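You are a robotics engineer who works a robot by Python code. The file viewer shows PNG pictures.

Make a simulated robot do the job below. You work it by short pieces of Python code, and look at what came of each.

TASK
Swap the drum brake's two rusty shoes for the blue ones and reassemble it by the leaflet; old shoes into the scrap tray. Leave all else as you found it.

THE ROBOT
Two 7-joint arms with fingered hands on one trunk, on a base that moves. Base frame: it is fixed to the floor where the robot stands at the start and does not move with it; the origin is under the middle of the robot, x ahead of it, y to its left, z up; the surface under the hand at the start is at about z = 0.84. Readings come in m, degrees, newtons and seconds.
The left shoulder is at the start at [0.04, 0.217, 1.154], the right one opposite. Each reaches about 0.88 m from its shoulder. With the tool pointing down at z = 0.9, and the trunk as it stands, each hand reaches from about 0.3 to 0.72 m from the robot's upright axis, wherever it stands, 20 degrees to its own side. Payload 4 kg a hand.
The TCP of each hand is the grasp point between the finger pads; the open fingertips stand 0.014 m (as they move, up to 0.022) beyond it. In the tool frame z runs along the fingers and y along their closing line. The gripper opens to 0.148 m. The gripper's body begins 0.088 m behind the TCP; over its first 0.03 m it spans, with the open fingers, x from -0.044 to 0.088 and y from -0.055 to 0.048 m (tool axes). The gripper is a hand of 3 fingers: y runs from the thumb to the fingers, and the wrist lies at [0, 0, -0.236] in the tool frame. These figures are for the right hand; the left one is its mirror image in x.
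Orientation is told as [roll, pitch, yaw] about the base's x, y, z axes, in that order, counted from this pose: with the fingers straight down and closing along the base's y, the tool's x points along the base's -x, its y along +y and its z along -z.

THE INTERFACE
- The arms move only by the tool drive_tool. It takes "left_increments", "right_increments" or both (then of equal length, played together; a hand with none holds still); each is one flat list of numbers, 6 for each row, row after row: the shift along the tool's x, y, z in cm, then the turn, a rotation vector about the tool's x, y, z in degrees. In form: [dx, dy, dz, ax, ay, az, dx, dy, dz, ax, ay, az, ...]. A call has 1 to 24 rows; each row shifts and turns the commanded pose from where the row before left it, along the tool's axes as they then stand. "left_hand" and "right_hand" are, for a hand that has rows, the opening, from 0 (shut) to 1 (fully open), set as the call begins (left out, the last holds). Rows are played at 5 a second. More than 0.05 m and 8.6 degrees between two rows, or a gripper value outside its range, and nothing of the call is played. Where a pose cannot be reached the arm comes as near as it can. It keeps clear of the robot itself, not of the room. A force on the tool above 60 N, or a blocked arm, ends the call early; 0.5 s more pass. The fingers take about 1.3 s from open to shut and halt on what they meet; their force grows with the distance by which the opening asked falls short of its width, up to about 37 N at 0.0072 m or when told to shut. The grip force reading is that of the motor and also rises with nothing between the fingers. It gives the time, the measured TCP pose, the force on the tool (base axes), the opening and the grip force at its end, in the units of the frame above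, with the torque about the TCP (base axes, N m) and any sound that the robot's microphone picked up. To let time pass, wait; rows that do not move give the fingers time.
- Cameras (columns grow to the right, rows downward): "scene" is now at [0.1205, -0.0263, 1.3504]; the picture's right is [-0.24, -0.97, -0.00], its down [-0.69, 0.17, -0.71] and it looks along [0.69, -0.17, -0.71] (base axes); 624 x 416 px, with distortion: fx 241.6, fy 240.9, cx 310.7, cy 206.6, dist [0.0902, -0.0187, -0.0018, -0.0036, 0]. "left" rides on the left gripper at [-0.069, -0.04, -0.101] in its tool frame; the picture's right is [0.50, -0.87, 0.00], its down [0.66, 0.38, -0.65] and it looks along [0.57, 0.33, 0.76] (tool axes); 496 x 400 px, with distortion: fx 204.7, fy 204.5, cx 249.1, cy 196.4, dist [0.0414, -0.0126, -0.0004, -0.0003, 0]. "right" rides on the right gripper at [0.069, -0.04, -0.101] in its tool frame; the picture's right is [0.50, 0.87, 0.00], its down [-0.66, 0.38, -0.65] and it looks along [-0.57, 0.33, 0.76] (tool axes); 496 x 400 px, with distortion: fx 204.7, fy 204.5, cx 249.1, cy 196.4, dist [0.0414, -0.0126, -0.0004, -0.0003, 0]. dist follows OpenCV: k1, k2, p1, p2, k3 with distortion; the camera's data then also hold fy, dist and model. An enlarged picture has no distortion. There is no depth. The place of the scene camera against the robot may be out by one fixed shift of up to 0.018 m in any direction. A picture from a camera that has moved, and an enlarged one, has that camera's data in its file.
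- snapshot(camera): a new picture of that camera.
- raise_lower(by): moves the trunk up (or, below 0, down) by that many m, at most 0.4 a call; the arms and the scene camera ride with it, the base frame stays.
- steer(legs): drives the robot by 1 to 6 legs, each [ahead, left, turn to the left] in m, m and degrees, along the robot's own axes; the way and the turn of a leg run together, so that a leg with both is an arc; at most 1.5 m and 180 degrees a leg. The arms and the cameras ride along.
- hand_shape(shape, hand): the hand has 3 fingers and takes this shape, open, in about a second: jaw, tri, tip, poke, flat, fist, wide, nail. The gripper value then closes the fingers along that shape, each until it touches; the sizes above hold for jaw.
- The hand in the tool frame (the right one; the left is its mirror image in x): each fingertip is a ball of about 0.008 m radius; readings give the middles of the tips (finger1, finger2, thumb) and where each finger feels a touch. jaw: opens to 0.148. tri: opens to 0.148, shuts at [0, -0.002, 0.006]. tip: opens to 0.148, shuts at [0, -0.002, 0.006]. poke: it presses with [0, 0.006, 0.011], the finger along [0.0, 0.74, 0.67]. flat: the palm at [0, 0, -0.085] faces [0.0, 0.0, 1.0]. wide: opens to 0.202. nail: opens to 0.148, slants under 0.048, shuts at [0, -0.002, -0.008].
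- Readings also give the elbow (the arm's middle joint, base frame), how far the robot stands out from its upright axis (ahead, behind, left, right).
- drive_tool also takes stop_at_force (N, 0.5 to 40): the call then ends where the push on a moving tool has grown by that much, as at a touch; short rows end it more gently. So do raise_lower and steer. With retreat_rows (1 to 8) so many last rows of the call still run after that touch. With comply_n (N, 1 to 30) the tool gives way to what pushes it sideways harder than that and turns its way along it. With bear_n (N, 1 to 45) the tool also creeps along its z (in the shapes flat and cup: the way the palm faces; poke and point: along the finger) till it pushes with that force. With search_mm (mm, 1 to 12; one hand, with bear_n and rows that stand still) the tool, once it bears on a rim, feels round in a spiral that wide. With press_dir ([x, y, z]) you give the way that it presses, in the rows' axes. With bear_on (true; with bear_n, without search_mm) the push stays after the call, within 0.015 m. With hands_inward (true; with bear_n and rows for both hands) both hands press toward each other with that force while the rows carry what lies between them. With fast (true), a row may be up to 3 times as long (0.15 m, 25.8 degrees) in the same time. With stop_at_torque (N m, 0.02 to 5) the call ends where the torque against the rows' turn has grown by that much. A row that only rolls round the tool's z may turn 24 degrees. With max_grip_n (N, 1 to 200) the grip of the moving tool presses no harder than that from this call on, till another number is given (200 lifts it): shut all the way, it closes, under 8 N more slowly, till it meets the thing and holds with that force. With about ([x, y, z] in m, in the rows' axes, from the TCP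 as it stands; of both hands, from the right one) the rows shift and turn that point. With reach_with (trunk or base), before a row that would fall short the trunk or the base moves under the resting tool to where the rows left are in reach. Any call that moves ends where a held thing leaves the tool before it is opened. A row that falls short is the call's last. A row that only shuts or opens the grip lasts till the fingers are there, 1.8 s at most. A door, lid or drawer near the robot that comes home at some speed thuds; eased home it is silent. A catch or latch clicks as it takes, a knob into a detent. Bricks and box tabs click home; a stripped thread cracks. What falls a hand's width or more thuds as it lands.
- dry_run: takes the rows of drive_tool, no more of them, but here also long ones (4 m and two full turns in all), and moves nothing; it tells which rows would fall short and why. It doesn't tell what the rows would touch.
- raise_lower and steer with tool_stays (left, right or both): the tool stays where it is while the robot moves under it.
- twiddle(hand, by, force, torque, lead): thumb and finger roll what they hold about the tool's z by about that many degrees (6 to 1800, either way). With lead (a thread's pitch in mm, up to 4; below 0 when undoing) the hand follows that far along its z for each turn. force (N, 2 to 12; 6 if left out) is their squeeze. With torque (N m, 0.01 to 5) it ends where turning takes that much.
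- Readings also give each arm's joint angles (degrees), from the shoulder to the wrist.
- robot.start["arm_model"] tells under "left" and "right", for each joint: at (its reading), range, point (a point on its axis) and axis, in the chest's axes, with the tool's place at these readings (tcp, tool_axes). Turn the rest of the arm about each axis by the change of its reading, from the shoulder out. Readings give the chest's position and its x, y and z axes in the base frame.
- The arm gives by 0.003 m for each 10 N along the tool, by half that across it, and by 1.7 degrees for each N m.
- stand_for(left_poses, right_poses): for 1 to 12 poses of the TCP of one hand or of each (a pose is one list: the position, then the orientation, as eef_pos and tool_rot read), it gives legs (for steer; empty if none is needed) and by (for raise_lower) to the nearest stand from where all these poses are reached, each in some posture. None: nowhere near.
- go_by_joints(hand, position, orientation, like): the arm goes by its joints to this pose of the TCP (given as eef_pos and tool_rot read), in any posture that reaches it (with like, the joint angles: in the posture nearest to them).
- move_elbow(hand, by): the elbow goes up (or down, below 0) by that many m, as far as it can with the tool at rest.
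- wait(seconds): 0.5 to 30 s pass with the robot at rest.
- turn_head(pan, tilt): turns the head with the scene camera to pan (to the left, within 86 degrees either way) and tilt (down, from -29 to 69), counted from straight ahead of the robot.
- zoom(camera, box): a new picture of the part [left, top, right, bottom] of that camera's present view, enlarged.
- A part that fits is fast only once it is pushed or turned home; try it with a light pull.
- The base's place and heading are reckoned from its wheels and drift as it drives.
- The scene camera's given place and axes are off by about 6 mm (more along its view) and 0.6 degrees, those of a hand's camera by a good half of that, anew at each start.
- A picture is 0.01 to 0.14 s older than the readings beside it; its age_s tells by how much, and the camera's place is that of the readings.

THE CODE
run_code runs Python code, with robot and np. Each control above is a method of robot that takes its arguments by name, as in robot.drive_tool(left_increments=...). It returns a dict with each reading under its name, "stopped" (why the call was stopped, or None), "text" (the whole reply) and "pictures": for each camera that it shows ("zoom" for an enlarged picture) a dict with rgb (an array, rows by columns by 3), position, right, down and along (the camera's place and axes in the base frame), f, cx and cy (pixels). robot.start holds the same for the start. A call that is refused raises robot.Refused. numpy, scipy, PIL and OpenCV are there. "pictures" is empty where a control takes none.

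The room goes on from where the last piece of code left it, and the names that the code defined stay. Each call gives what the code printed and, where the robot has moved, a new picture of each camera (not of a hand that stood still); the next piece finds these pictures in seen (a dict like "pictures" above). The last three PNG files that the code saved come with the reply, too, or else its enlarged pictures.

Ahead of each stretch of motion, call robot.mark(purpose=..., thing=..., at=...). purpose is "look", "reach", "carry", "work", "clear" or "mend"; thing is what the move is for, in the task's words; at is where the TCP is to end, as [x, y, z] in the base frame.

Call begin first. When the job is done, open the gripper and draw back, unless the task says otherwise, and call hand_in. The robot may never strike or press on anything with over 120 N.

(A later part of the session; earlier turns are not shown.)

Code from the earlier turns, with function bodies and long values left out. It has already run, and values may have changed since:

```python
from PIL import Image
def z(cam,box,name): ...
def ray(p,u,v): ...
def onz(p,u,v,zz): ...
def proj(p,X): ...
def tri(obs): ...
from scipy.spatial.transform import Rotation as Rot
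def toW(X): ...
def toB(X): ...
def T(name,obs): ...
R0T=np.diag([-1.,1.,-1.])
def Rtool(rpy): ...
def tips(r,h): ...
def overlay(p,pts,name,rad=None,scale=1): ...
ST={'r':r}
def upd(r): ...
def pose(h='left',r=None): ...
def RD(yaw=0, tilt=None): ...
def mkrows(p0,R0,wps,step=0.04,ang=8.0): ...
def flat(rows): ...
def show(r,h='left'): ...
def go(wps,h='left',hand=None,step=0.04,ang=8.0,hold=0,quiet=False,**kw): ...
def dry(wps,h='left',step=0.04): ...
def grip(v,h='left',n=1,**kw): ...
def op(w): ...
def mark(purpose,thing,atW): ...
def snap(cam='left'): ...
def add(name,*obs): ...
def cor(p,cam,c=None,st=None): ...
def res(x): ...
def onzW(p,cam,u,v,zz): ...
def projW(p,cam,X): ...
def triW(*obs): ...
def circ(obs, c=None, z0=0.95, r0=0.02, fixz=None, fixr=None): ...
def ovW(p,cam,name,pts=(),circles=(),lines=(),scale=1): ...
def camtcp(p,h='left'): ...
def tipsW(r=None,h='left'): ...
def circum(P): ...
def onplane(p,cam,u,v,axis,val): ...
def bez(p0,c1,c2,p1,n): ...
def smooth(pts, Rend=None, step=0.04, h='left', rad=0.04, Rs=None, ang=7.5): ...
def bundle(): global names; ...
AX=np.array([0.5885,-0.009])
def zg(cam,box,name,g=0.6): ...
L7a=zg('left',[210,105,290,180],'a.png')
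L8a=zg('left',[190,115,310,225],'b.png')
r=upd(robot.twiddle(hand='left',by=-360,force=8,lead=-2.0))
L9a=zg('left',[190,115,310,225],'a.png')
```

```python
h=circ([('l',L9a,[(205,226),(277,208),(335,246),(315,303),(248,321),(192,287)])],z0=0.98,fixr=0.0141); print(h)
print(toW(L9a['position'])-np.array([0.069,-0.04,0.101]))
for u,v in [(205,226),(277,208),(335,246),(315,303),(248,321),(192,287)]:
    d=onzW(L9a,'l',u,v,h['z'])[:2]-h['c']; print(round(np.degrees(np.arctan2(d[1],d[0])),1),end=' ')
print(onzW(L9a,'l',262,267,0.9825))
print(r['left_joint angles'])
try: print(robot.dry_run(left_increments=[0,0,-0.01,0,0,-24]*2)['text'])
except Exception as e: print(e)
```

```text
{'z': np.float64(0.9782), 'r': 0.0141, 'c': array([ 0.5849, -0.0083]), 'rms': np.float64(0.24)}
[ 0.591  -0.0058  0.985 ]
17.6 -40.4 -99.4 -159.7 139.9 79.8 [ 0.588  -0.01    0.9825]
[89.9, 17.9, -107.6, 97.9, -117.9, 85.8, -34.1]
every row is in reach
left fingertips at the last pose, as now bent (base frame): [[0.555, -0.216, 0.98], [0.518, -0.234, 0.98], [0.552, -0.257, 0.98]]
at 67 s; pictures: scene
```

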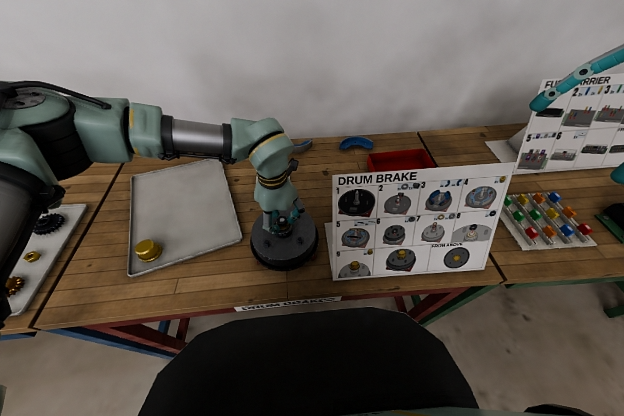

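```python
AX=np.array([0.588,-0.0092])
def yawof(h='left'):
    R=pose(h)[1]; return Rot.from_matrix(R@R0T).as_euler('xyz',degrees=True)[2]
def roll(deg,dz=0.0,hand=None,h='left',stepdeg=24,hold=0,quiet=False,**kw):
    # deg about tool z (positive = clockwise seen from above), dz along tool z in m
    n=int(np.ceil(abs(deg)/stepdeg)); rows=[[0,0,100*dz/n,0,0,deg/n]]*n+[[0]*6]*hold
    a={h+'_increments':flat(rows)}
    if hand is not None: a[h+'_hand']=float(hand)
    out=upd(robot.drive_tool(**a,**kw))
    if not quiet: show(out,h)
    return out
p,Rr=pose(); p=(p+np.array([0.591,-0.0058,0.985]))/2
d=Rr.T@(np.array([*AX,0.9838])-p)
rows=[list(d*100)+[0,0,4.9]]+[[0,0,0,0,0,24]]*4
r=upd(robot.drive_tool(left_increments=flat(rows),left_hand=op(0.042))); show(r)
r=grip(0,n=1,max_grip_n=15); print(r['left_fingertips'],circum(tipsW()),r['left_joint angles'])
```

```text
left t 68.1 W [ 0.5884 -0.0097  0.9854] rpy [   0.2   -0.2 -100.8] F [-0.4 -0.4  0.6] M [ 0.   -0.03 -0.01] w 0.0412 g 0.1 stop None
    {"left joints allow a turn about the tool's z of": [40.0, -330.0]}
left t 69.7 W [ 0.5895 -0.0088  0.9858] rpy [   0.3   -0.2 -100.4] F [ 0.2 -0.1  3.7] M [-0.03 -0.1   0.02] w 0.0189 g 9.8 stop None
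    {'left_mean force': [0.31, -0.03, 1.37], 'left_touch': [[-0.0125, 0.007, 0.0103], [0.0125, 0.0064, 0.0103], [0.0006, -0.0109, 0.0057]], 'right_mean force': [0.06, -0.02, -0.14], "left joints allow a turn about the tool's z of": [40.0, -330.0]}
[[-0.0156, 0.0076, 0.0066], [0.015, 0.0076, 0.0073], [0.0001, -0.0174, 0.0064]] (array([ 0.5892, -0.0091]), np.float64(0.017183249401203568)) [97.2, 14.6, -118.3, 98.3, -107.4, 73.6, -129.8]
at 70 s; pictures: scene, left
```

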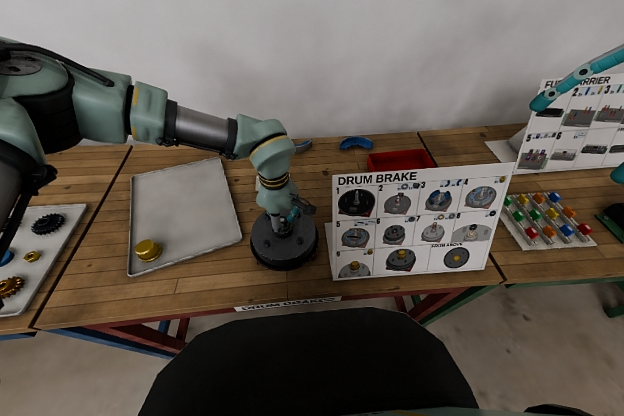

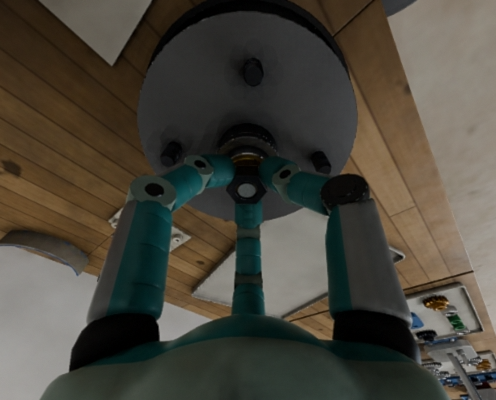

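```python
L10a=zg('left',[190,115,310,225],'a.png')
r=roll(-300,dz=-0.002); print(r['left_fingertips'],circum(tipsW()),r['left_joint angles'])
L10b=zg('left',[190,115,310,225],'b.png')
S10a=zg('scene',[263,203,303,243],'c.png')
```

```text
left t 72.9 W [ 0.5875 -0.0086  0.986 ] rpy [   0.5    0.4 -160.5] F [ 3.4  0.2 -1.1] M [-0.08 -0.1   0.  ] w 0.0191 g 15.3 stop None
    {'left_touch': [[-0.0107, 0.0067, 0.0086], [0.0146, 0.0062, 0.0119], [0.0004, -0.0126, 0.005]], "left joints allow a turn about the tool's z of": [340.0, -30.0]}
[[-0.0137, 0.0089, 0.0059], [0.0159, 0.0075, 0.0059], [0.0, -0.0166, 0.0048]] (array([ 0.5883, -0.0085]), np.float64(0.0168365474087813)) [70.6, 18.9, -80.0, 98.9, -147.8, 117.3, 147.3]
at 73 s; pictures: scene, left, a.png, b.png, c.png
```

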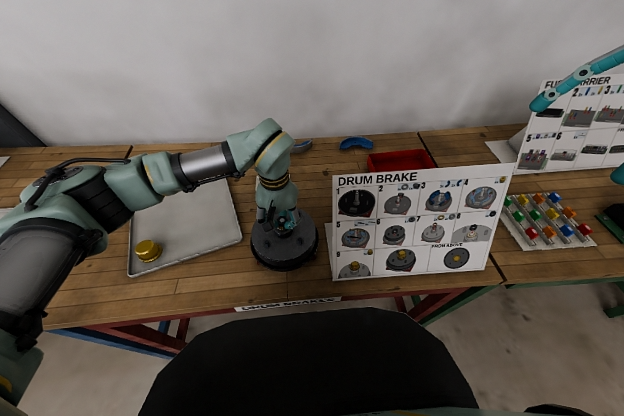

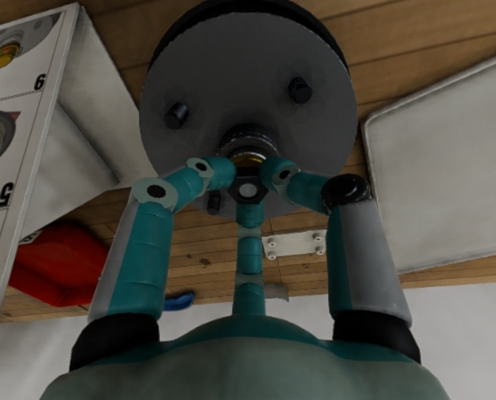

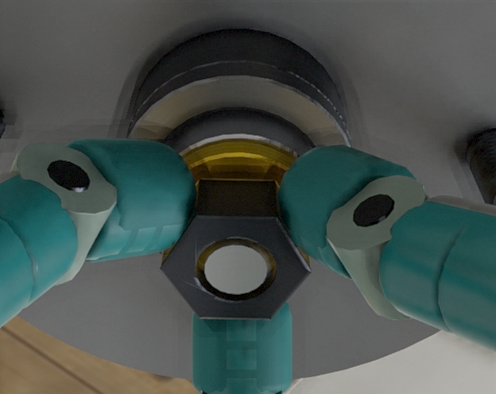

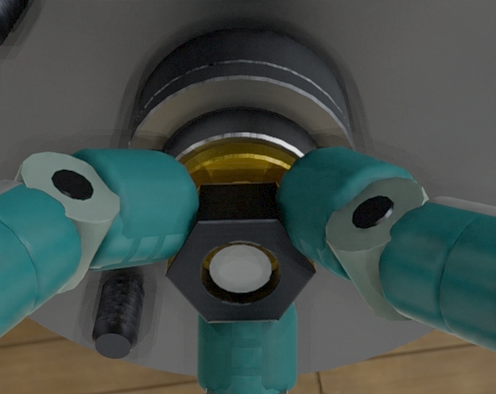

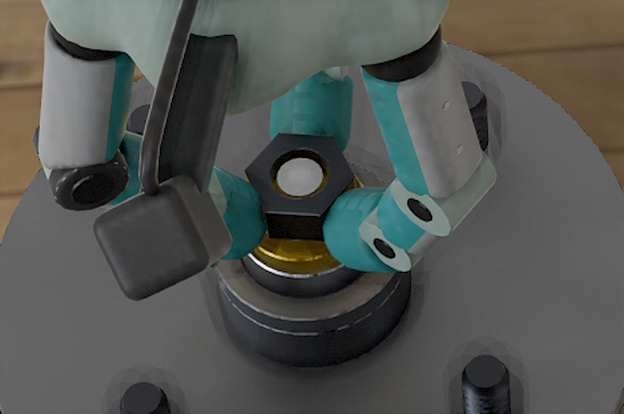

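```python
L10=seen['left']
L10c=zg('left',[0,200,200,340],'a.png')
L10d=zg('left',[235,215,345,315],'b.png')
def stroke_off(dz=0.0015):
    grip(op(0.040))
    roll(300,quiet=True)
    r=upd(robot.drive_tool(left_increments=[0]*6,left_hand=0.0,max_grip_n=15))
    r=roll(-300,dz=-dz)
    print(circum(tipsW()),r.get('heard'))
    return r
for i in range(3):
    r=stroke_off()
    if r['stopped'] or r.get('heard'): break
S11a=zg('scene',[263,203,303,243],'c.png')
```

```text
left t 74.2 W [ 0.5873 -0.0092  0.987 ] rpy [   0.3    0.1 -160.4] F [ 0.8  0.6 -0.2] M [ 0.01  0.   -0.05] w 0.0406 g 0.0 stop None
    {'left_mean force': [0.95, -0.3, -0.44], 'right_mean force': [0.09, -0.07, 0.1], "left joints allow a turn about the tool's z of": [340.0, -30.0]}
left t 82.3 W [ 0.5879 -0.0086  0.9873] rpy [   0.3    0.3 -160.5] F [1.2 1.4 0.3] M [ 0.02  0.01 -0.04] w 0.0181 g 10.5 stop None
    {'left_touch': [[-0.0099, 0.006, 0.0072], [0.0123, 0.0059, 0.0072], [0.0004, -0.0115, 0.0057]], "left joints allow a turn about the tool's z of": [340.0, -40.0]}
(array([ 0.589 , -0.0098]), np.float64(0.016744612637165018)) None
left t 83.4 W [ 0.5875 -0.0104  0.9875] rpy [   0.3    0.3 -160.7] F [ 0.4 -0.6 -0.3] M [-0.02  0.04  0.  ] w 0.0382 g 0.2 stop None
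    {'left_mean force': [1.03, 0.35, -0.56], 'right_mean force': [-0.16, 0.1, -0.18], "left joints allow a turn about the tool's z of": [340.0, -40.0]}
left t 91.2 W [ 0.5875 -0.0089  0.9885] rpy [   0.1    0.3 -160.4] F [2.2 0.7 0.1] M [-0.   -0.07 -0.03] w 0.0186 g 10.5 stop None
    {'left_touch': [[-0.01, 0.0054, 0.0053], [0.0107, 0.0062, 0.0056], [0.0004, -0.0118, 0.0053]], "left joints allow a turn about the tool's z of": [340.0, -40.0]}
(array([ 0.5879, -0.0092]), np.float64(0.01742975306762391)) None
left t 92.5 W [ 0.5883 -0.0093  0.989 ] rpy [   0.1    0.3 -160.5] F [ 0.4 -0.4 -0.1] M [-0.01 -0.    0.02] w 0.04 g 0.0 stop None
    {'left_mean force': [0.71, -0.19, -0.31], 'right_mean force': [-0.1, 0.07, 0.03], "left joints allow a turn about the tool's z of": [340.0, -40.0]}
left t 101.3 W [ 0.5866 -0.0096  0.9898] rpy [   0.3    0.2 -160.4] F [ 2.  -0.6 -0.7] M [-0.04 -0.04 -0.01] w 0.0192 g 10.9 stop None
    {'left_touch': [[-0.0086, 0.0066, 0.0062], [0.0118, 0.0078, 0.0061], [-0.0004, -0.0118, 0.005]], "left joints allow a turn about the tool's z of": [340.0, -40.0]}
(array([ 0.5887, -0.0098]), np.float64(0.017323620935189382)) None
at 101 s; pictures: scene, left, a.png, b.png, c.png
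```

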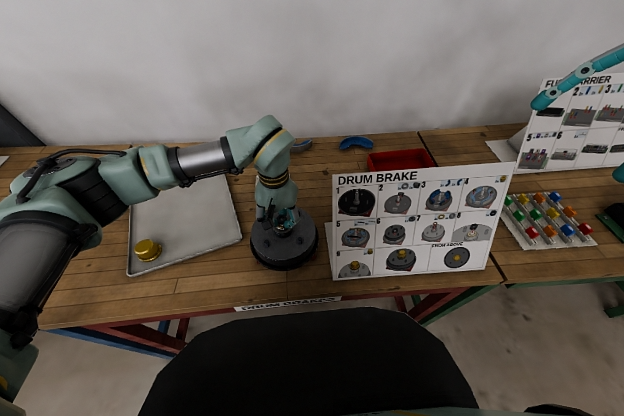

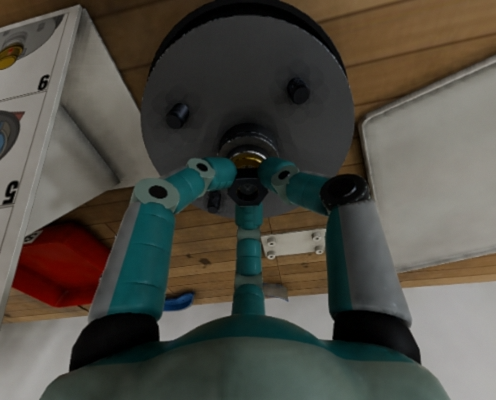

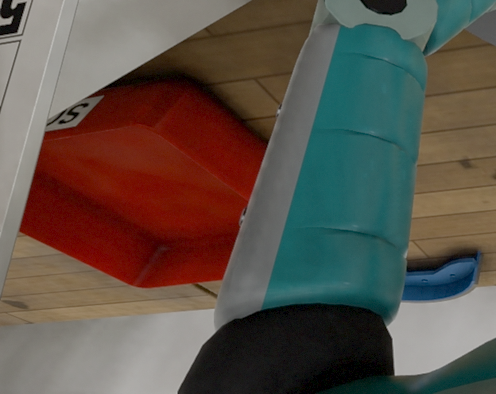

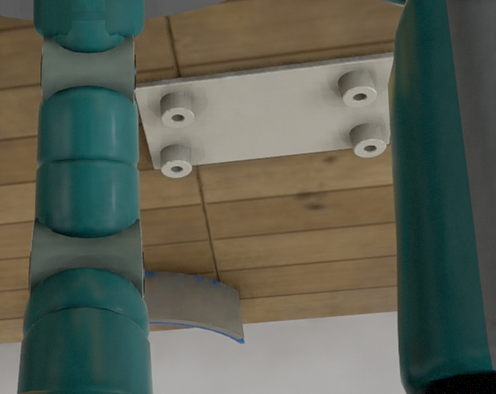

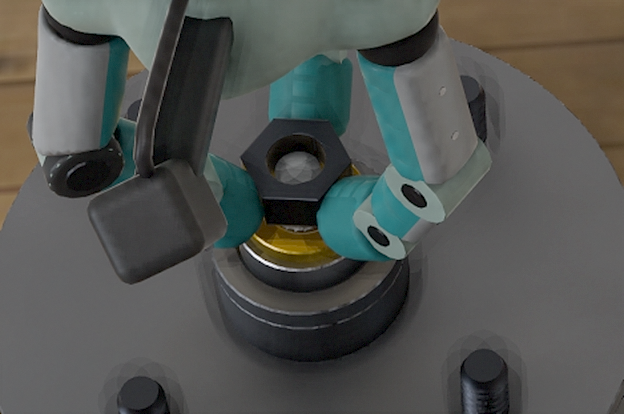

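```python
def stroke_off2(back=0.0,dz=0.0033):
    upd(robot.drive_tool(left_increments=[0]*6,left_hand=op(0.040)))
    roll(300,dz=back,quiet=True)
    r=upd(robot.drive_tool(left_increments=[0]*6,left_hand=0.0,max_grip_n=15))
    f0=r['left_ft_force'][2]
    r=roll(-300,dz=-dz,hold=2)
    print('f0',f0,r['left_mean force'],r.get('heard'))
    return r
r=stroke_off2(back=0.0015)
S12a=zg('scene',[263,203,303,243],'a.png')
if r['left_mean force'][2]<-2 and not r.get('heard'):
    r=stroke_off2(back=0.002)
    S12b=zg('scene',[263,203,303,243],'b.png')
```

```text
left t 111.1 W [ 0.5858 -0.0088  0.9941] rpy [   0.6    0.1 -160.4] F [ 0.8  1.7 -0.2] M [ 0.01 -0.02  0.02] w 0.0203 g 15.8 stop None
    {'left_mean force': [1.21, 0.93, -0.05], 'left_touch': [[-0.0099, 0.0057, 0.0053], [0.013, 0.0068, 0.0052], [0.0002, -0.0098, 0.0053]], 'right_mean force': [0.1, -0.12, 0.04], "left joints allow a turn about the tool's z of": [340.0, -40.0]}
f0 0.4 [1.21, 0.93, -0.05] None
at 111 s; pictures: scene, left, a.png
```

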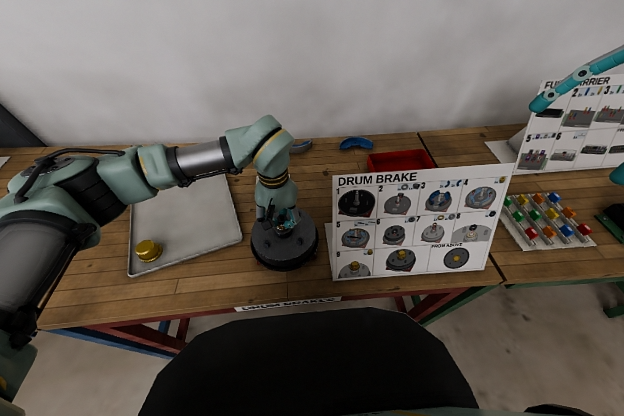

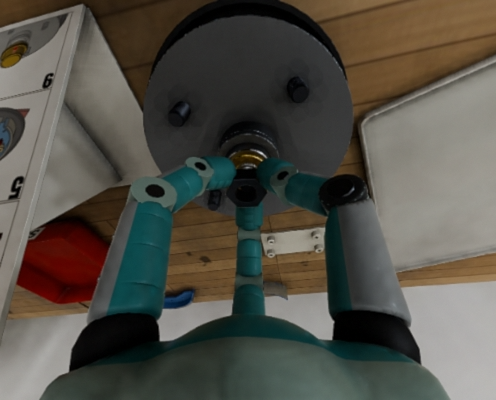

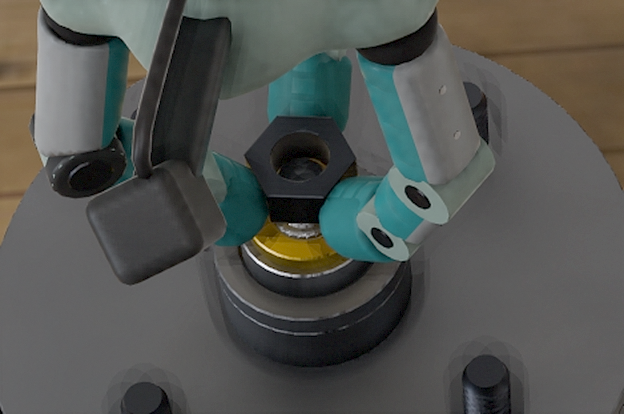

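```python
p,Rr=pose()
NUTXY=[0.618,0.285]
mark('carry','spindle nut',NUTXY+[0.857])
r=go([(p+[0.001,0,0.016],None,0.005)],stop_at_force=6)
def carry(pts,yaw1,step=0.04,rad=0.05,Rs=None,hand=None,**kw):
    # like smooth, with the yaw turned the way that keeps the wrist in range
    y0=yawof()
    if y0<-140: y0+=360
    p,R=pose(); w=smooth(pts,R,step=step,rad=rad)
    lo,hi=Rs or (0,1)
    n=int(np.ceil(abs(yaw1-y0)/8.2/(hi-lo)))+1
    if n>len(w):
        L=sum(np.linalg.norm(b-a) for a,b in zip([p]+[x[0] for x in w[:-1]],[x[0] for x in w]))
        w=smooth(pts,R,step=L/(n-1.01),rad=rad)
    N=len(w); err=Rot.from_matrix(R@RD(y0).T).as_rotvec(); out=[]
    for i,(q,_,s) in enumerate(w):
        g=np.clip(((i+1)/N-lo)/(hi-lo),0,1)
        out.append((q,Rot.from_rotvec(err*(1-(i+1)/N)).as_matrix()@RD(y0+(yaw1-y0)*g),s))
    return go(out,ang=8.55,hand=hand,**kw)
if not r['stopped']:
    r=carry([[0.59,0.0,1.03],[0.605,0.17,1.0],NUTXY+[0.93],NUTXY+[0.872]],60)
    r=go([(NUTXY+[0.848],RD(60),0.003)],stop_at_force=2.5)
```

```text
left t 112.4 W [ 0.587  -0.0103  1.0094] rpy [   0.5    0.2 -160.4] F [0.9 0.1 0.2] M [0.01 0.02 0.03] w 0.0203 g 15.3 stop None
    {'left_touch': [[-0.011, 0.0059, 0.0048], [0.0126, 0.0075, 0.0048], [-0.0004, -0.0104, 0.0054]], "left joints allow a turn about the tool's z of": [340.0, -40.0]}
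left t 116.9 W [0.6182 0.287  0.8732] rpy [-0.1 -0.1 60.2] F [ 0.2 -0.2 -0.9] M [0.01 0.02 0.  ] w 0.0203 g 14.3 stop None
    {'left_touch': [[-0.0121, 0.0061, 0.0052], [0.0115, 0.0075, 0.0046], [0.0001, -0.0098, 0.0048]], "left joints allow a turn about the tool's z of": [160.0, -210.0]}
left t 118.9 W [0.6183 0.2856 0.8585] rpy [-0.  -0.1 60.2] F [-1.2 -0.2  1.6] M [-0.   -0.02  0.01] w 0.0203 g 15.2 stop stopped in row 7 (left hand): the force on the tool changed by as much as was asked; the commanded pose now lies on the row's line, as far along as the tool got
    {'left_touch': [[-0.0096, 0.0058, 0.0058], [0.0119, 0.0067, 0.0058], [0.0001, -0.01, 0.005]], "left joints allow a turn about the tool's z of": [160.0, -210.0], 'stopped in row 7 (left hand)': "the force on the tool changed by as much as was asked; the commanded pose now lies on the row's line, as far along as the tool got"}
at 119 s; pictures: scene, left
```

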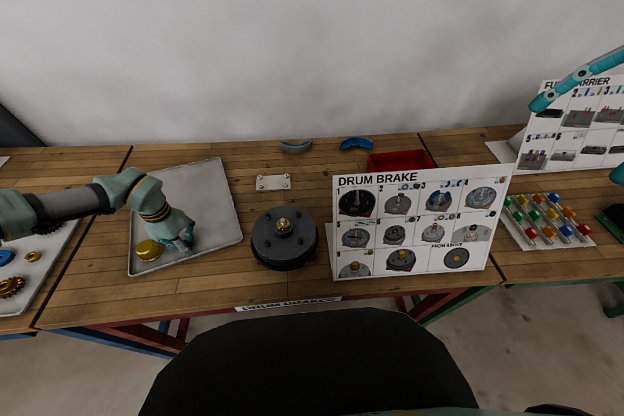

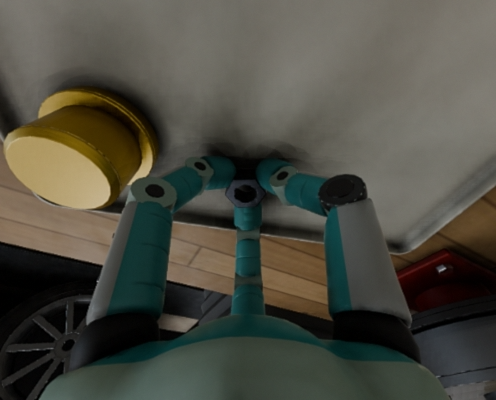

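```python
NUTSET=pose()[0].copy()
mark('clear','spindle nut',NUTXY+[0.92])
r=grip(op(0.042))
mark('reach','outer bearing and washer',[*AX,0.9675])
r=carry([NUTXY+[0.93],[0.60,0.13,1.02],[*AX,1.02],[*AX,0.995]],60,hand=op(0.054),rad=0.05)
L13a=zg('left',[190,115,310,225],'a.png')
S13a=zg('scene',[263,203,303,243],'b.png')
print(r['left_fingertips'])
```

```text
left t 120.5 W [0.6182 0.2849 0.859 ] rpy [-0.  -0.1 60.2] F [ 0.4 -0.5  3.4] M [0.03 0.01 0.01] w 0.0466 g 0.0 stop None
    {'left_mean force': [0.19, 0.07, 1.42], 'left_touch': [[-0.0285, 0.0166, 0.0155], [0.0301, 0.0164, 0.0151], None], 'right_mean force': [0.05, -0.13, -0.11], "left joints allow a turn about the tool's z of": [160.0, -210.0]}
left t 123.8 W [ 0.5875 -0.0086  0.9943] rpy [ 0.4  0.  59.5] F [ 0.3 -0.5  0.1] M [-0.02 -0.05 -0.02] w 0.0538 g 0.1 stop None
    {"left joints allow a turn about the tool's z of": [200.0, -180.0]}
[[-0.0313, 0.018, 0.0064], [0.0299, 0.0177, 0.0056], [0.0, -0.0365, 0.0058]]
at 124 s; pictures: scene, left, a.png, b.png
```

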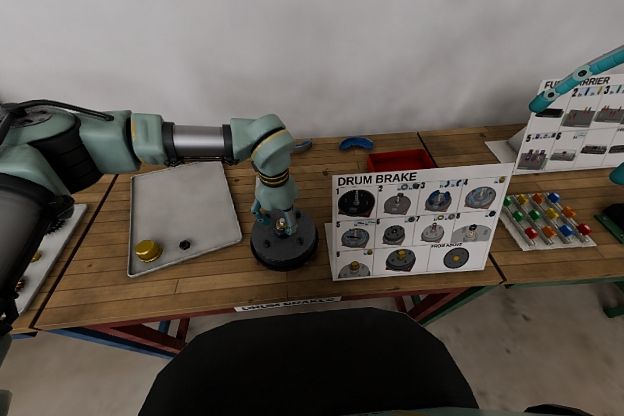

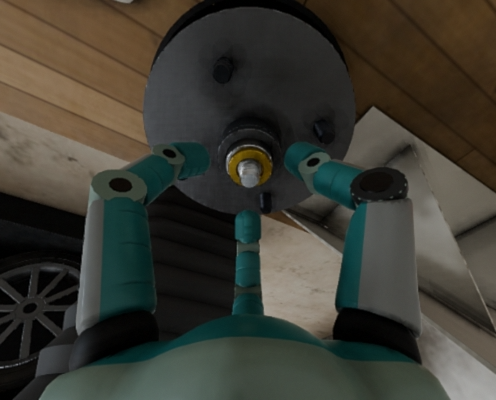

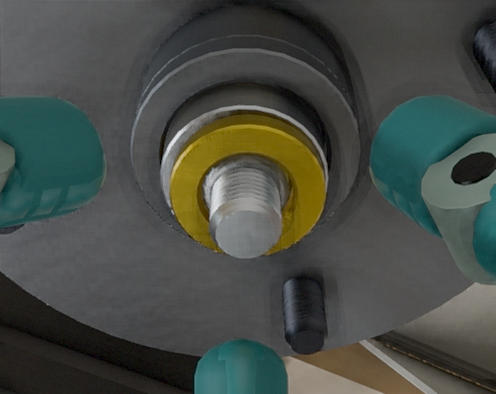

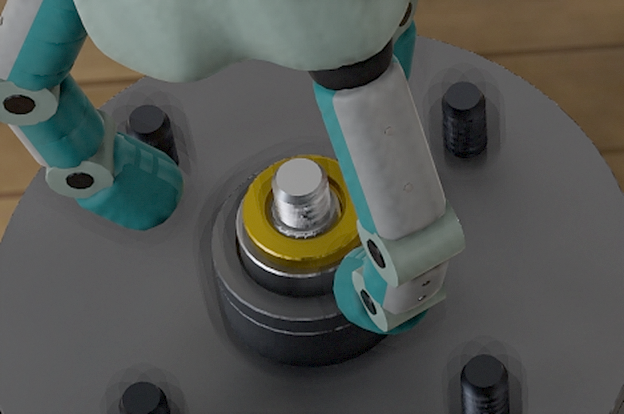

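```python
print(circ([('l',L13a,[(170,190),(326,190),(245,124)])],z0=0.968,fixr=0.0162), toW(L13a['position'])[2]-0.101)
r=go([([*AX,0.969],RD(60),0.007)],hand=op(0.048),hold=1)
r=grip(0,n=2,max_grip_n=15); print(r['left_fingertips'],circum(tipsW()))
L14a=zg('left',[190,115,310,225],'a.png')
S14a=zg('scene',[263,203,303,243],'b.png')
R14a=zg('right',[350,185,386,221],'c.png')
```

```text
{'z': np.float64(0.9667), 'r': 0.0162, 'c': array([ 0.5872, -0.0124]), 'rms': np.float64(0.0)} 0.9931000000000001
left t 125.0 W [ 0.5888 -0.0103  0.9697] rpy [-0.1  0.3 60.1] F [-0.   1.1  1.2] M [0.01 0.02 0.03] w 0.0485 g 0.0 stop None
    {"left joints allow a turn about the tool's z of": [200.0, -170.0]}
left t 126.2 W [ 0.5873 -0.0104  0.9703] rpy [-0.2  0.3 60.1] F [-1.2  0.5  4.2] M [ 0.03 -0.03  0.02] w 0.039 g 8.4 stop None
    {'left_mean force': [-0.03, 0.68, 2.07], 'left_touch': [[-0.0227, 0.0122, 0.0133], [0.0204, 0.0102, 0.0131], [-0.001, -0.0215, 0.0089]], 'right_mean force': [0.03, 0.01, -0.07], "left joints allow a turn about the tool's z of": [200.0, -170.0]}
[[-0.0237, 0.0142, 0.0054], [0.0223, 0.0121, 0.0051], [-0.0005, -0.0237, 0.0048]] (array([ 0.5863, -0.0084]), np.float64(0.025623007479883508))
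at 126 s; pictures: scene, left, a.png, b.png, c.png
```

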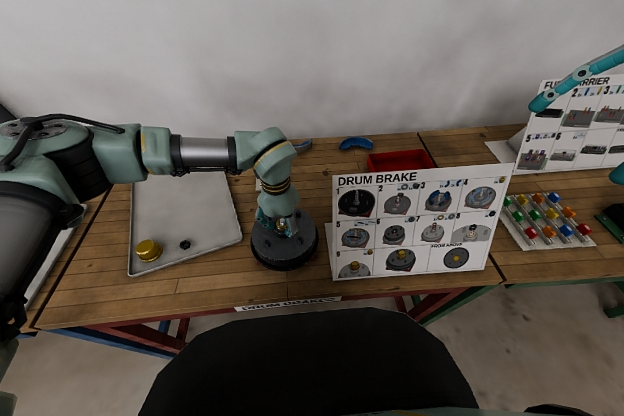

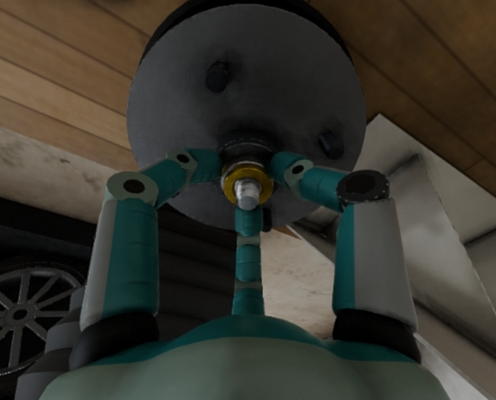

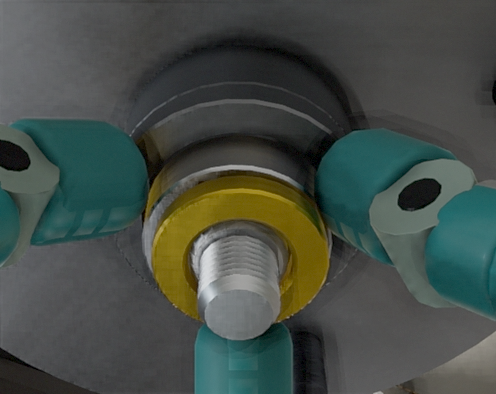

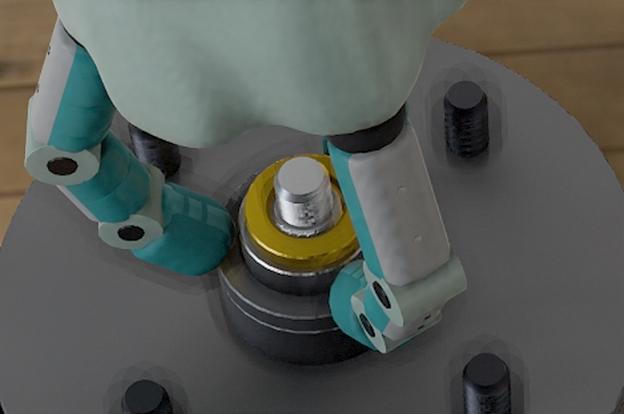

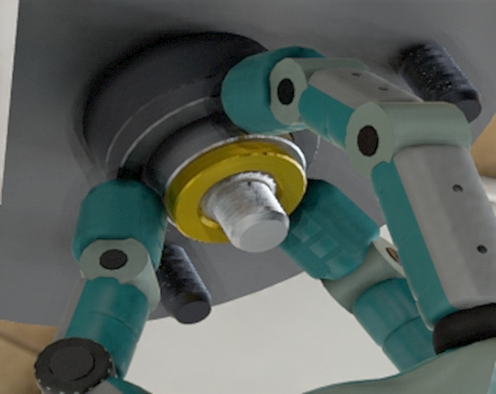

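```python
p,Rr=pose()
r=go([(p+[0.0,0.0008,0.002],None,0.002)],hand=0,hold=3,max_grip_n=15); print(r['left_fingertips'],circum(tipsW()))
L14b=zg('left',[190,115,310,225],'a.png')
S14b=zg('scene',[263,203,303,243],'b.png')
R14b=zg('right',[350,185,386,221],'c.png')
```

```text
left t 127.4 W [ 0.5875 -0.0104  0.9703] rpy [-0.3  0.1 60. ] F [-0.5 -0.2  0.5] M [ 0.03  0.01 -0.02] w 0.0386 g 14.9 stop None
    {'left_mean force': [-0.55, 0.64, 0.92], 'left_touch': [[-0.0232, 0.0122, 0.0146], [0.0197, 0.0117, 0.0144], [-0.0009, -0.0243, 0.0111]], 'right_mean force': [0.14, 0.09, -0.15], "left joints allow a turn about the tool's z of": [200.0, -170.0]}
[[-0.0232, 0.014, 0.0052], [0.0223, 0.0121, 0.0051], [-0.0005, -0.0237, 0.0048]] (array([ 0.5864, -0.0088]), np.float64(0.0254322520823713))
at 127 s; pictures: scene, a.png, b.png, c.png
```

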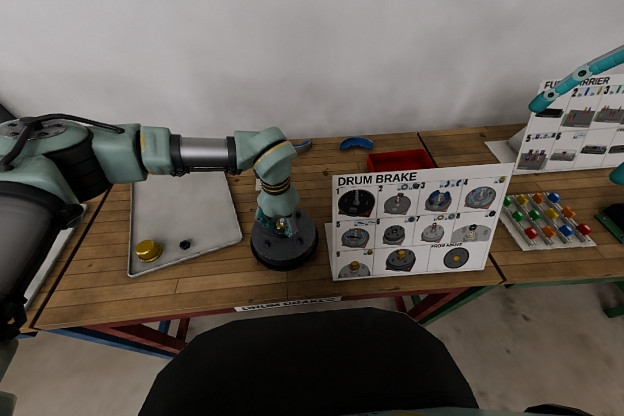

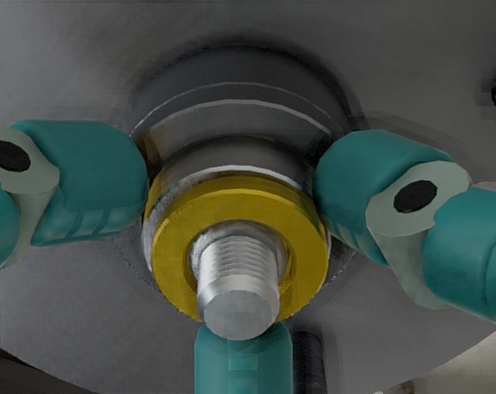

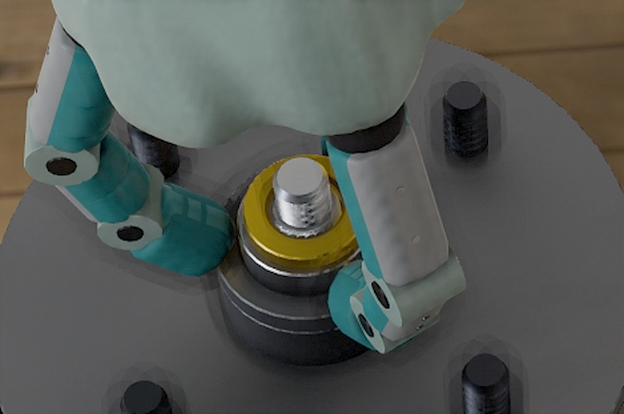

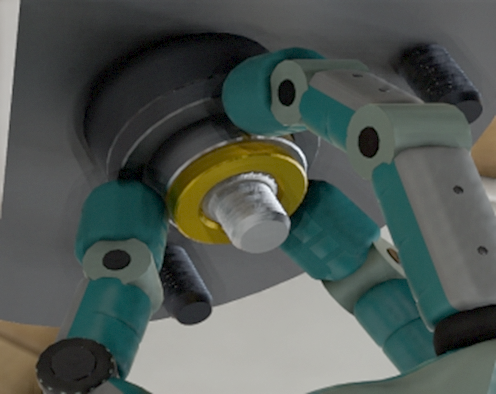

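```python
p,Rr=pose()
r=go([(p+[0.0,0.0008,0.0025],None,0.0025)],hand=0,hold=3,max_grip_n=18); print(r['left_fingertips'],circum(tipsW()))
L14b=zg('left',[190,115,310,225],'a.png')
S14b=zg('scene',[263,203,303,243],'b.png')
R14b=zg('right',[350,185,386,221],'c.png')
```

```text
left t 128.5 W [ 0.5875 -0.01    0.9705] rpy [-0.3  0.3 59.8] F [ 0.2 -2.3 -7. ] M [-0.02 -0.02 -0.01] w 0.0384 g 17.8 stop None
    {'left_mean force': [-1.57, -1.79, -6.84], 'left_touch': [[-0.0225, 0.0121, 0.0137], [0.02, 0.011, 0.0139], [-0.0005, -0.0234, 0.012]], 'right_mean force': [-0.16, 0.29, -0.16], "left joints allow a turn about the tool's z of": [200.0, -170.0]}
[[-0.0232, 0.014, 0.0052], [0.0223, 0.0121, 0.0051], [-0.0005, -0.0237, 0.0048]] (array([ 0.5865, -0.0084]), np.float64(0.02543195245046547))
at 129 s; pictures: scene, a.png, b.png, c.png
```

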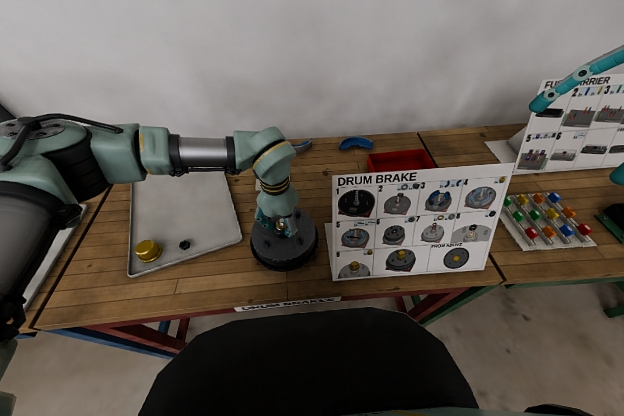

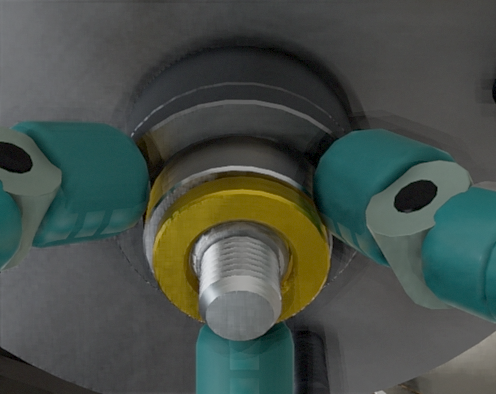

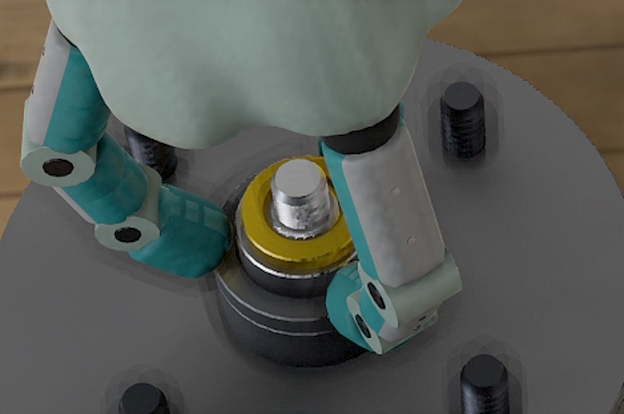

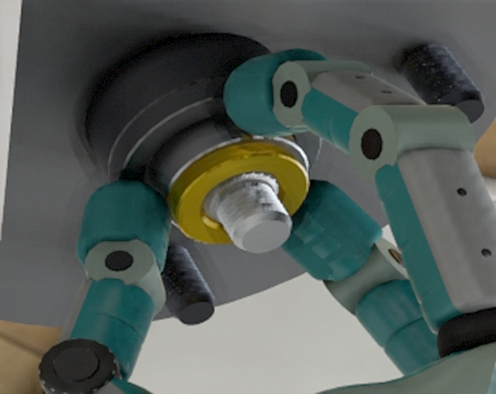

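```python
def touchW(r=None,h='left'):
    r=r or ST['r']; p,R=pose(h,r); return [p+R@np.array(t) for t in r.get(h+'_touch',[]) if t is not None]
def ovg(p,cam,name,g=0.6,**kw):
    q=dict(p); q['rgb']=(255*(p['rgb']/255.)**g).astype(np.uint8); ovW(q,cam,name,**kw)
C=[(*AX,0.9525,0.0252),(*AX,0.9626,0.0178),(*AX,0.9685,0.0162),(*AX,0.9825,0.0055)]
pts=list(tipsW())+touchW()
ovg(L14b,'l','a.png',pts=pts,circles=C,scale=2)
ovg(S14b,'s','b.png',pts=pts,circles=C,scale=2)
ovg(R14b,'r','c.png',pts=pts,circles=C,scale=2)
```

```text
at 129 s; pictures: a.png, b.png, c.png
```

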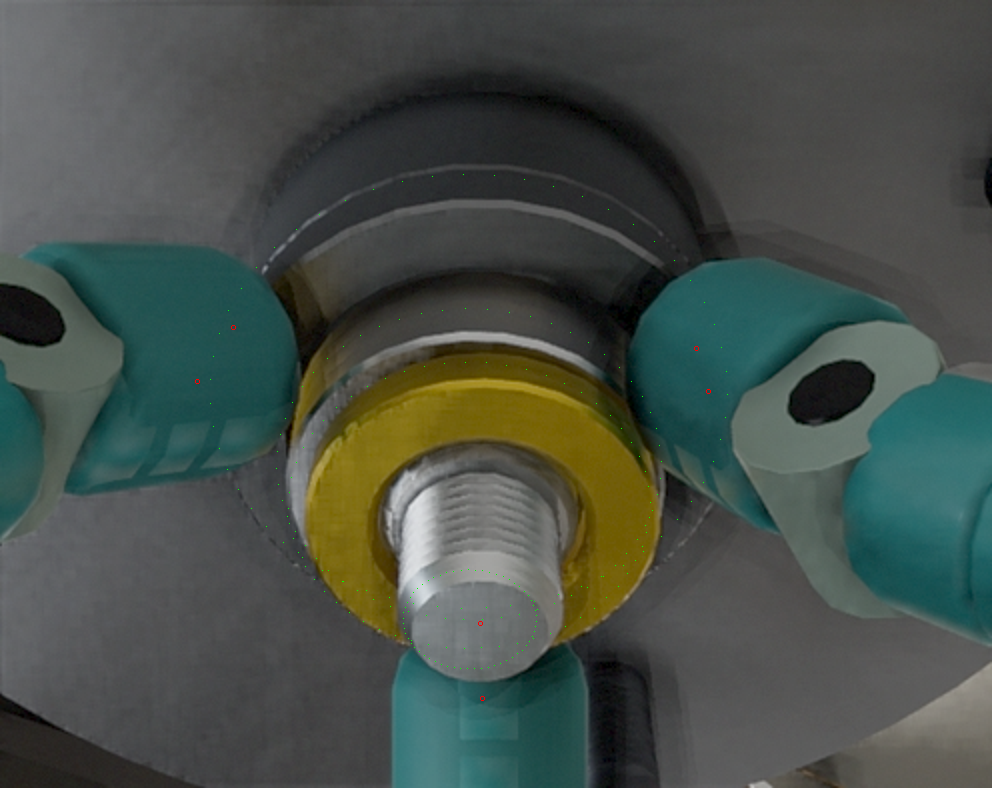

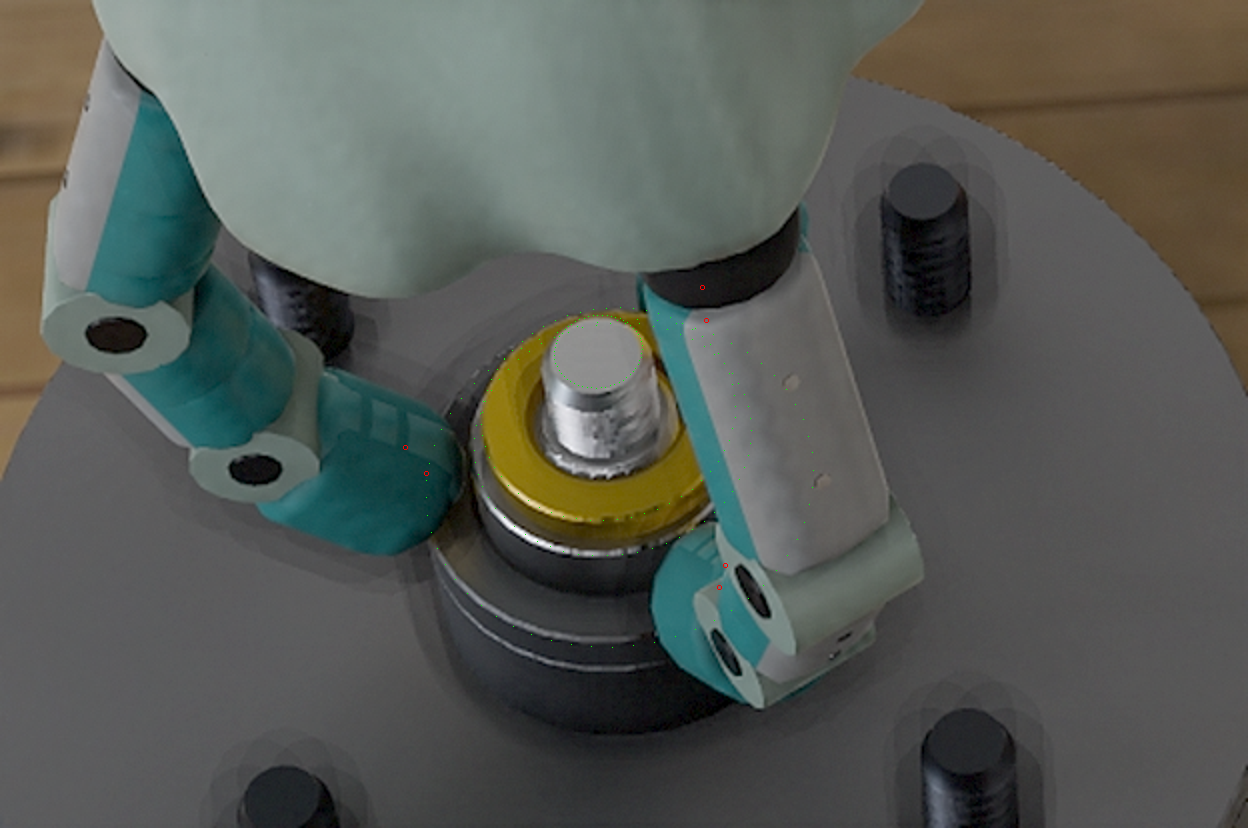

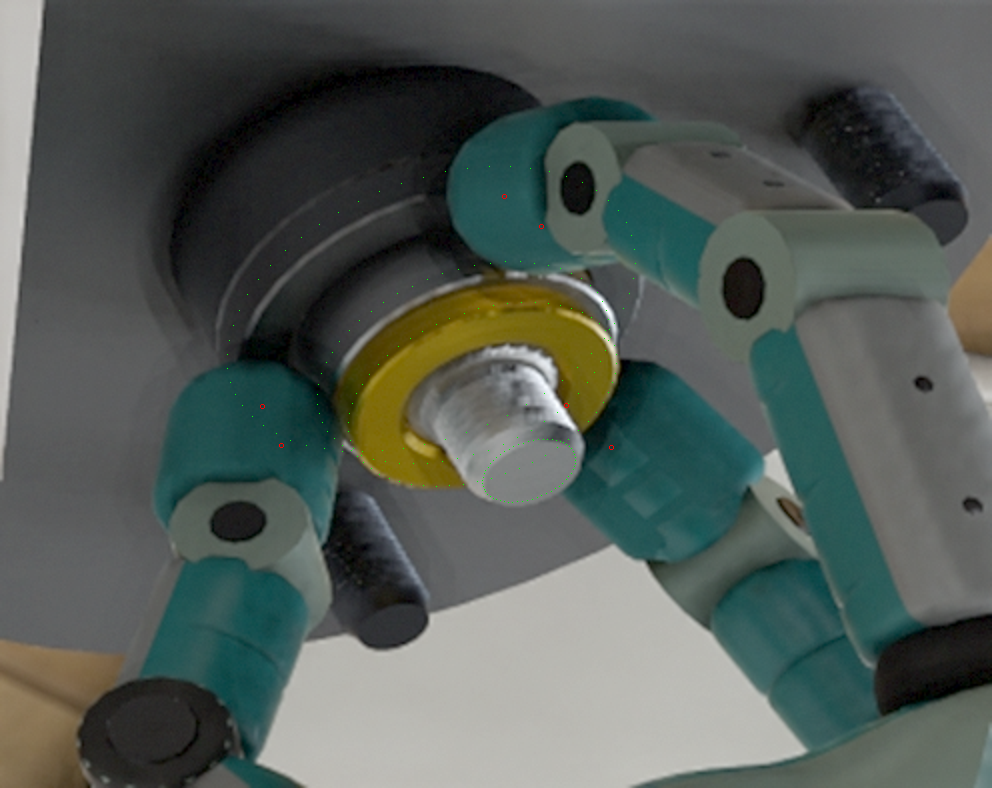

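```python
mark('mend','outer bearing and washer',[*AX,0.9735])
r=grip(op(0.050),n=2)
p,Rr=pose(); print(p)
dz=0.9738-p[2]
r=go([([p[0],p[1],0.9738],None,0.003)],hand=0,hold=4,max_grip_n=15); print(r['left_fingertips'],circum(tipsW()))
L14b=zg('left',[190,115,310,225],'a.png')
S14b=zg('scene',[263,203,303,243],'b.png')
R14b=zg('right',[350,185,386,221],'c.png')
```

```text
left t 130.6 W [ 0.5875 -0.0101  0.9701] rpy [-0.4  0.2 60.1] F [-0.3 -0.2 -0.2] M [-0.03  0.05 -0.02] w 0.0514 g 0.1 stop None
    {'left_mean force': [-0.27, -0.26, 0.17], 'right_mean force': [0.0, 0.35, 0.01], "left joints allow a turn about the tool's z of": [200.0, -170.0]}
[ 0.5875 -0.0101  0.9701]
left t 132.3 W [ 0.5891 -0.0084  0.9785] rpy [-0.3  0.2 59.9] F [ 0.1  0.4 -0.5] M [ 0.02 -0.   -0.02] w 0.0296 g 15.0 stop None
    {'left_mean force': [0.45, 0.09, 0.22], 'left_touch': [[-0.0141, 0.0069, 0.0045], [0.0135, 0.0084, 0.005], [0.0003, -0.0168, 0.0047]], 'right_mean force': [-0.18, 0.29, 0.14], "left joints allow a turn about the tool's z of": [200.0, -170.0]}
[[-0.0173, 0.0099, 0.0049], [0.0187, 0.0103, 0.0054], [-0.0007, -0.0221, 0.005]] (array([ 0.5896, -0.0097]), np.float64(0.0211508107846251))
at 132 s; pictures: scene, left, a.png, b.png, c.png
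```

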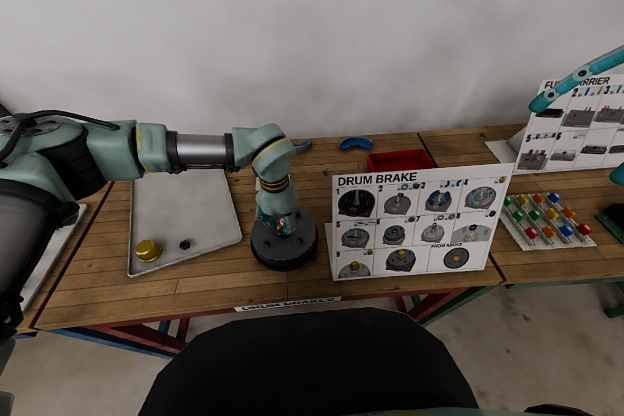

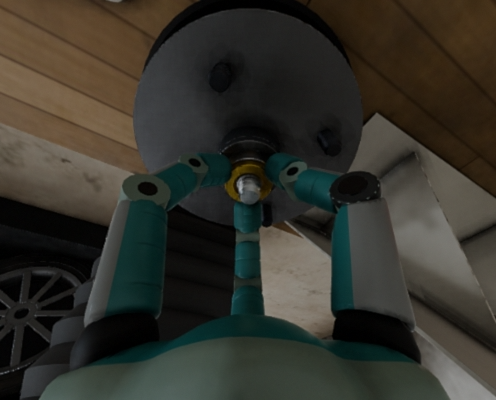

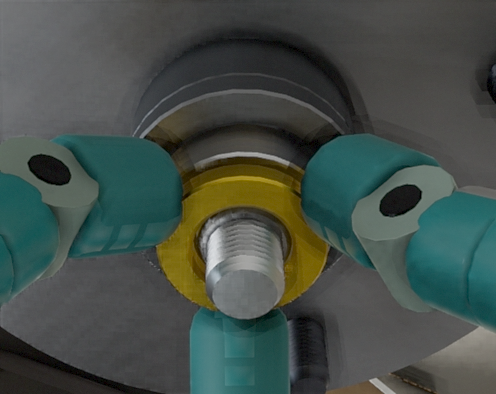

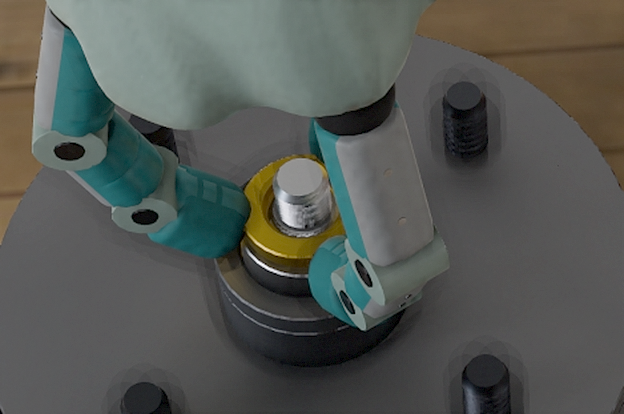

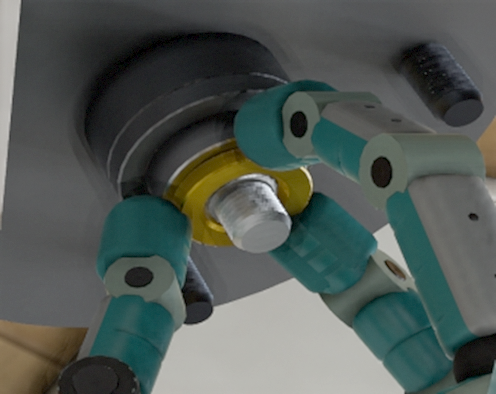

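```python
p,Rr=pose()
mark('carry','washer',NUTXY+[0.863])
r=go([(p+[0,0,0.022],None,0.006)],stop_at_force=6)
if not r['stopped']:
    r=carry([[0.59,0.0,1.025],[0.605,0.17,1.0],[0.6183,0.2853,0.94],[0.6183,0.2853,0.888]],60)
    L15a=zg('left',[190,110,310,225],'a.png')
    S15a=zg('scene',[163,222,207,262],'b.png')
    S15b=zg('scene',[263,203,303,243],'c.png')
    print(r['left_fingertips'])
```

```text
left t 133.7 W [ 0.5871 -0.0081  0.9997] rpy [-0.4  0.2 60.1] F [ 0.5 -0.9 -0.1] M [0.03 0.02 0.01] w 0.0297 g 15.2 stop None
    {'left_touch': [[-0.0134, 0.007, 0.0049], [0.0138, 0.0076, 0.0044], [-0.0005, -0.0169, 0.0051]], "left joints allow a turn about the tool's z of": [200.0, -180.0]}
left t 136.5 W [0.6182 0.2842 0.8902] rpy [ 0.2 -0.4 60.1] F [ 0.2  0.3 -0.5] M [ 0.   -0.03 -0.02] w 0.0299 g 15.1 stop None
    {'left_touch': [[-0.0136, 0.0074, 0.0053], [0.013, 0.0069, 0.005], [-0.0011, -0.0173, 0.0053]], "left joints allow a turn about the tool's z of": [160.0, -210.0]}
[[-0.0186, 0.0089, 0.0046], [0.017, 0.0104, 0.0053], [-0.0007, -0.0221, 0.005]]
at 136 s; pictures: scene, left, a.png, b.png, c.png
```

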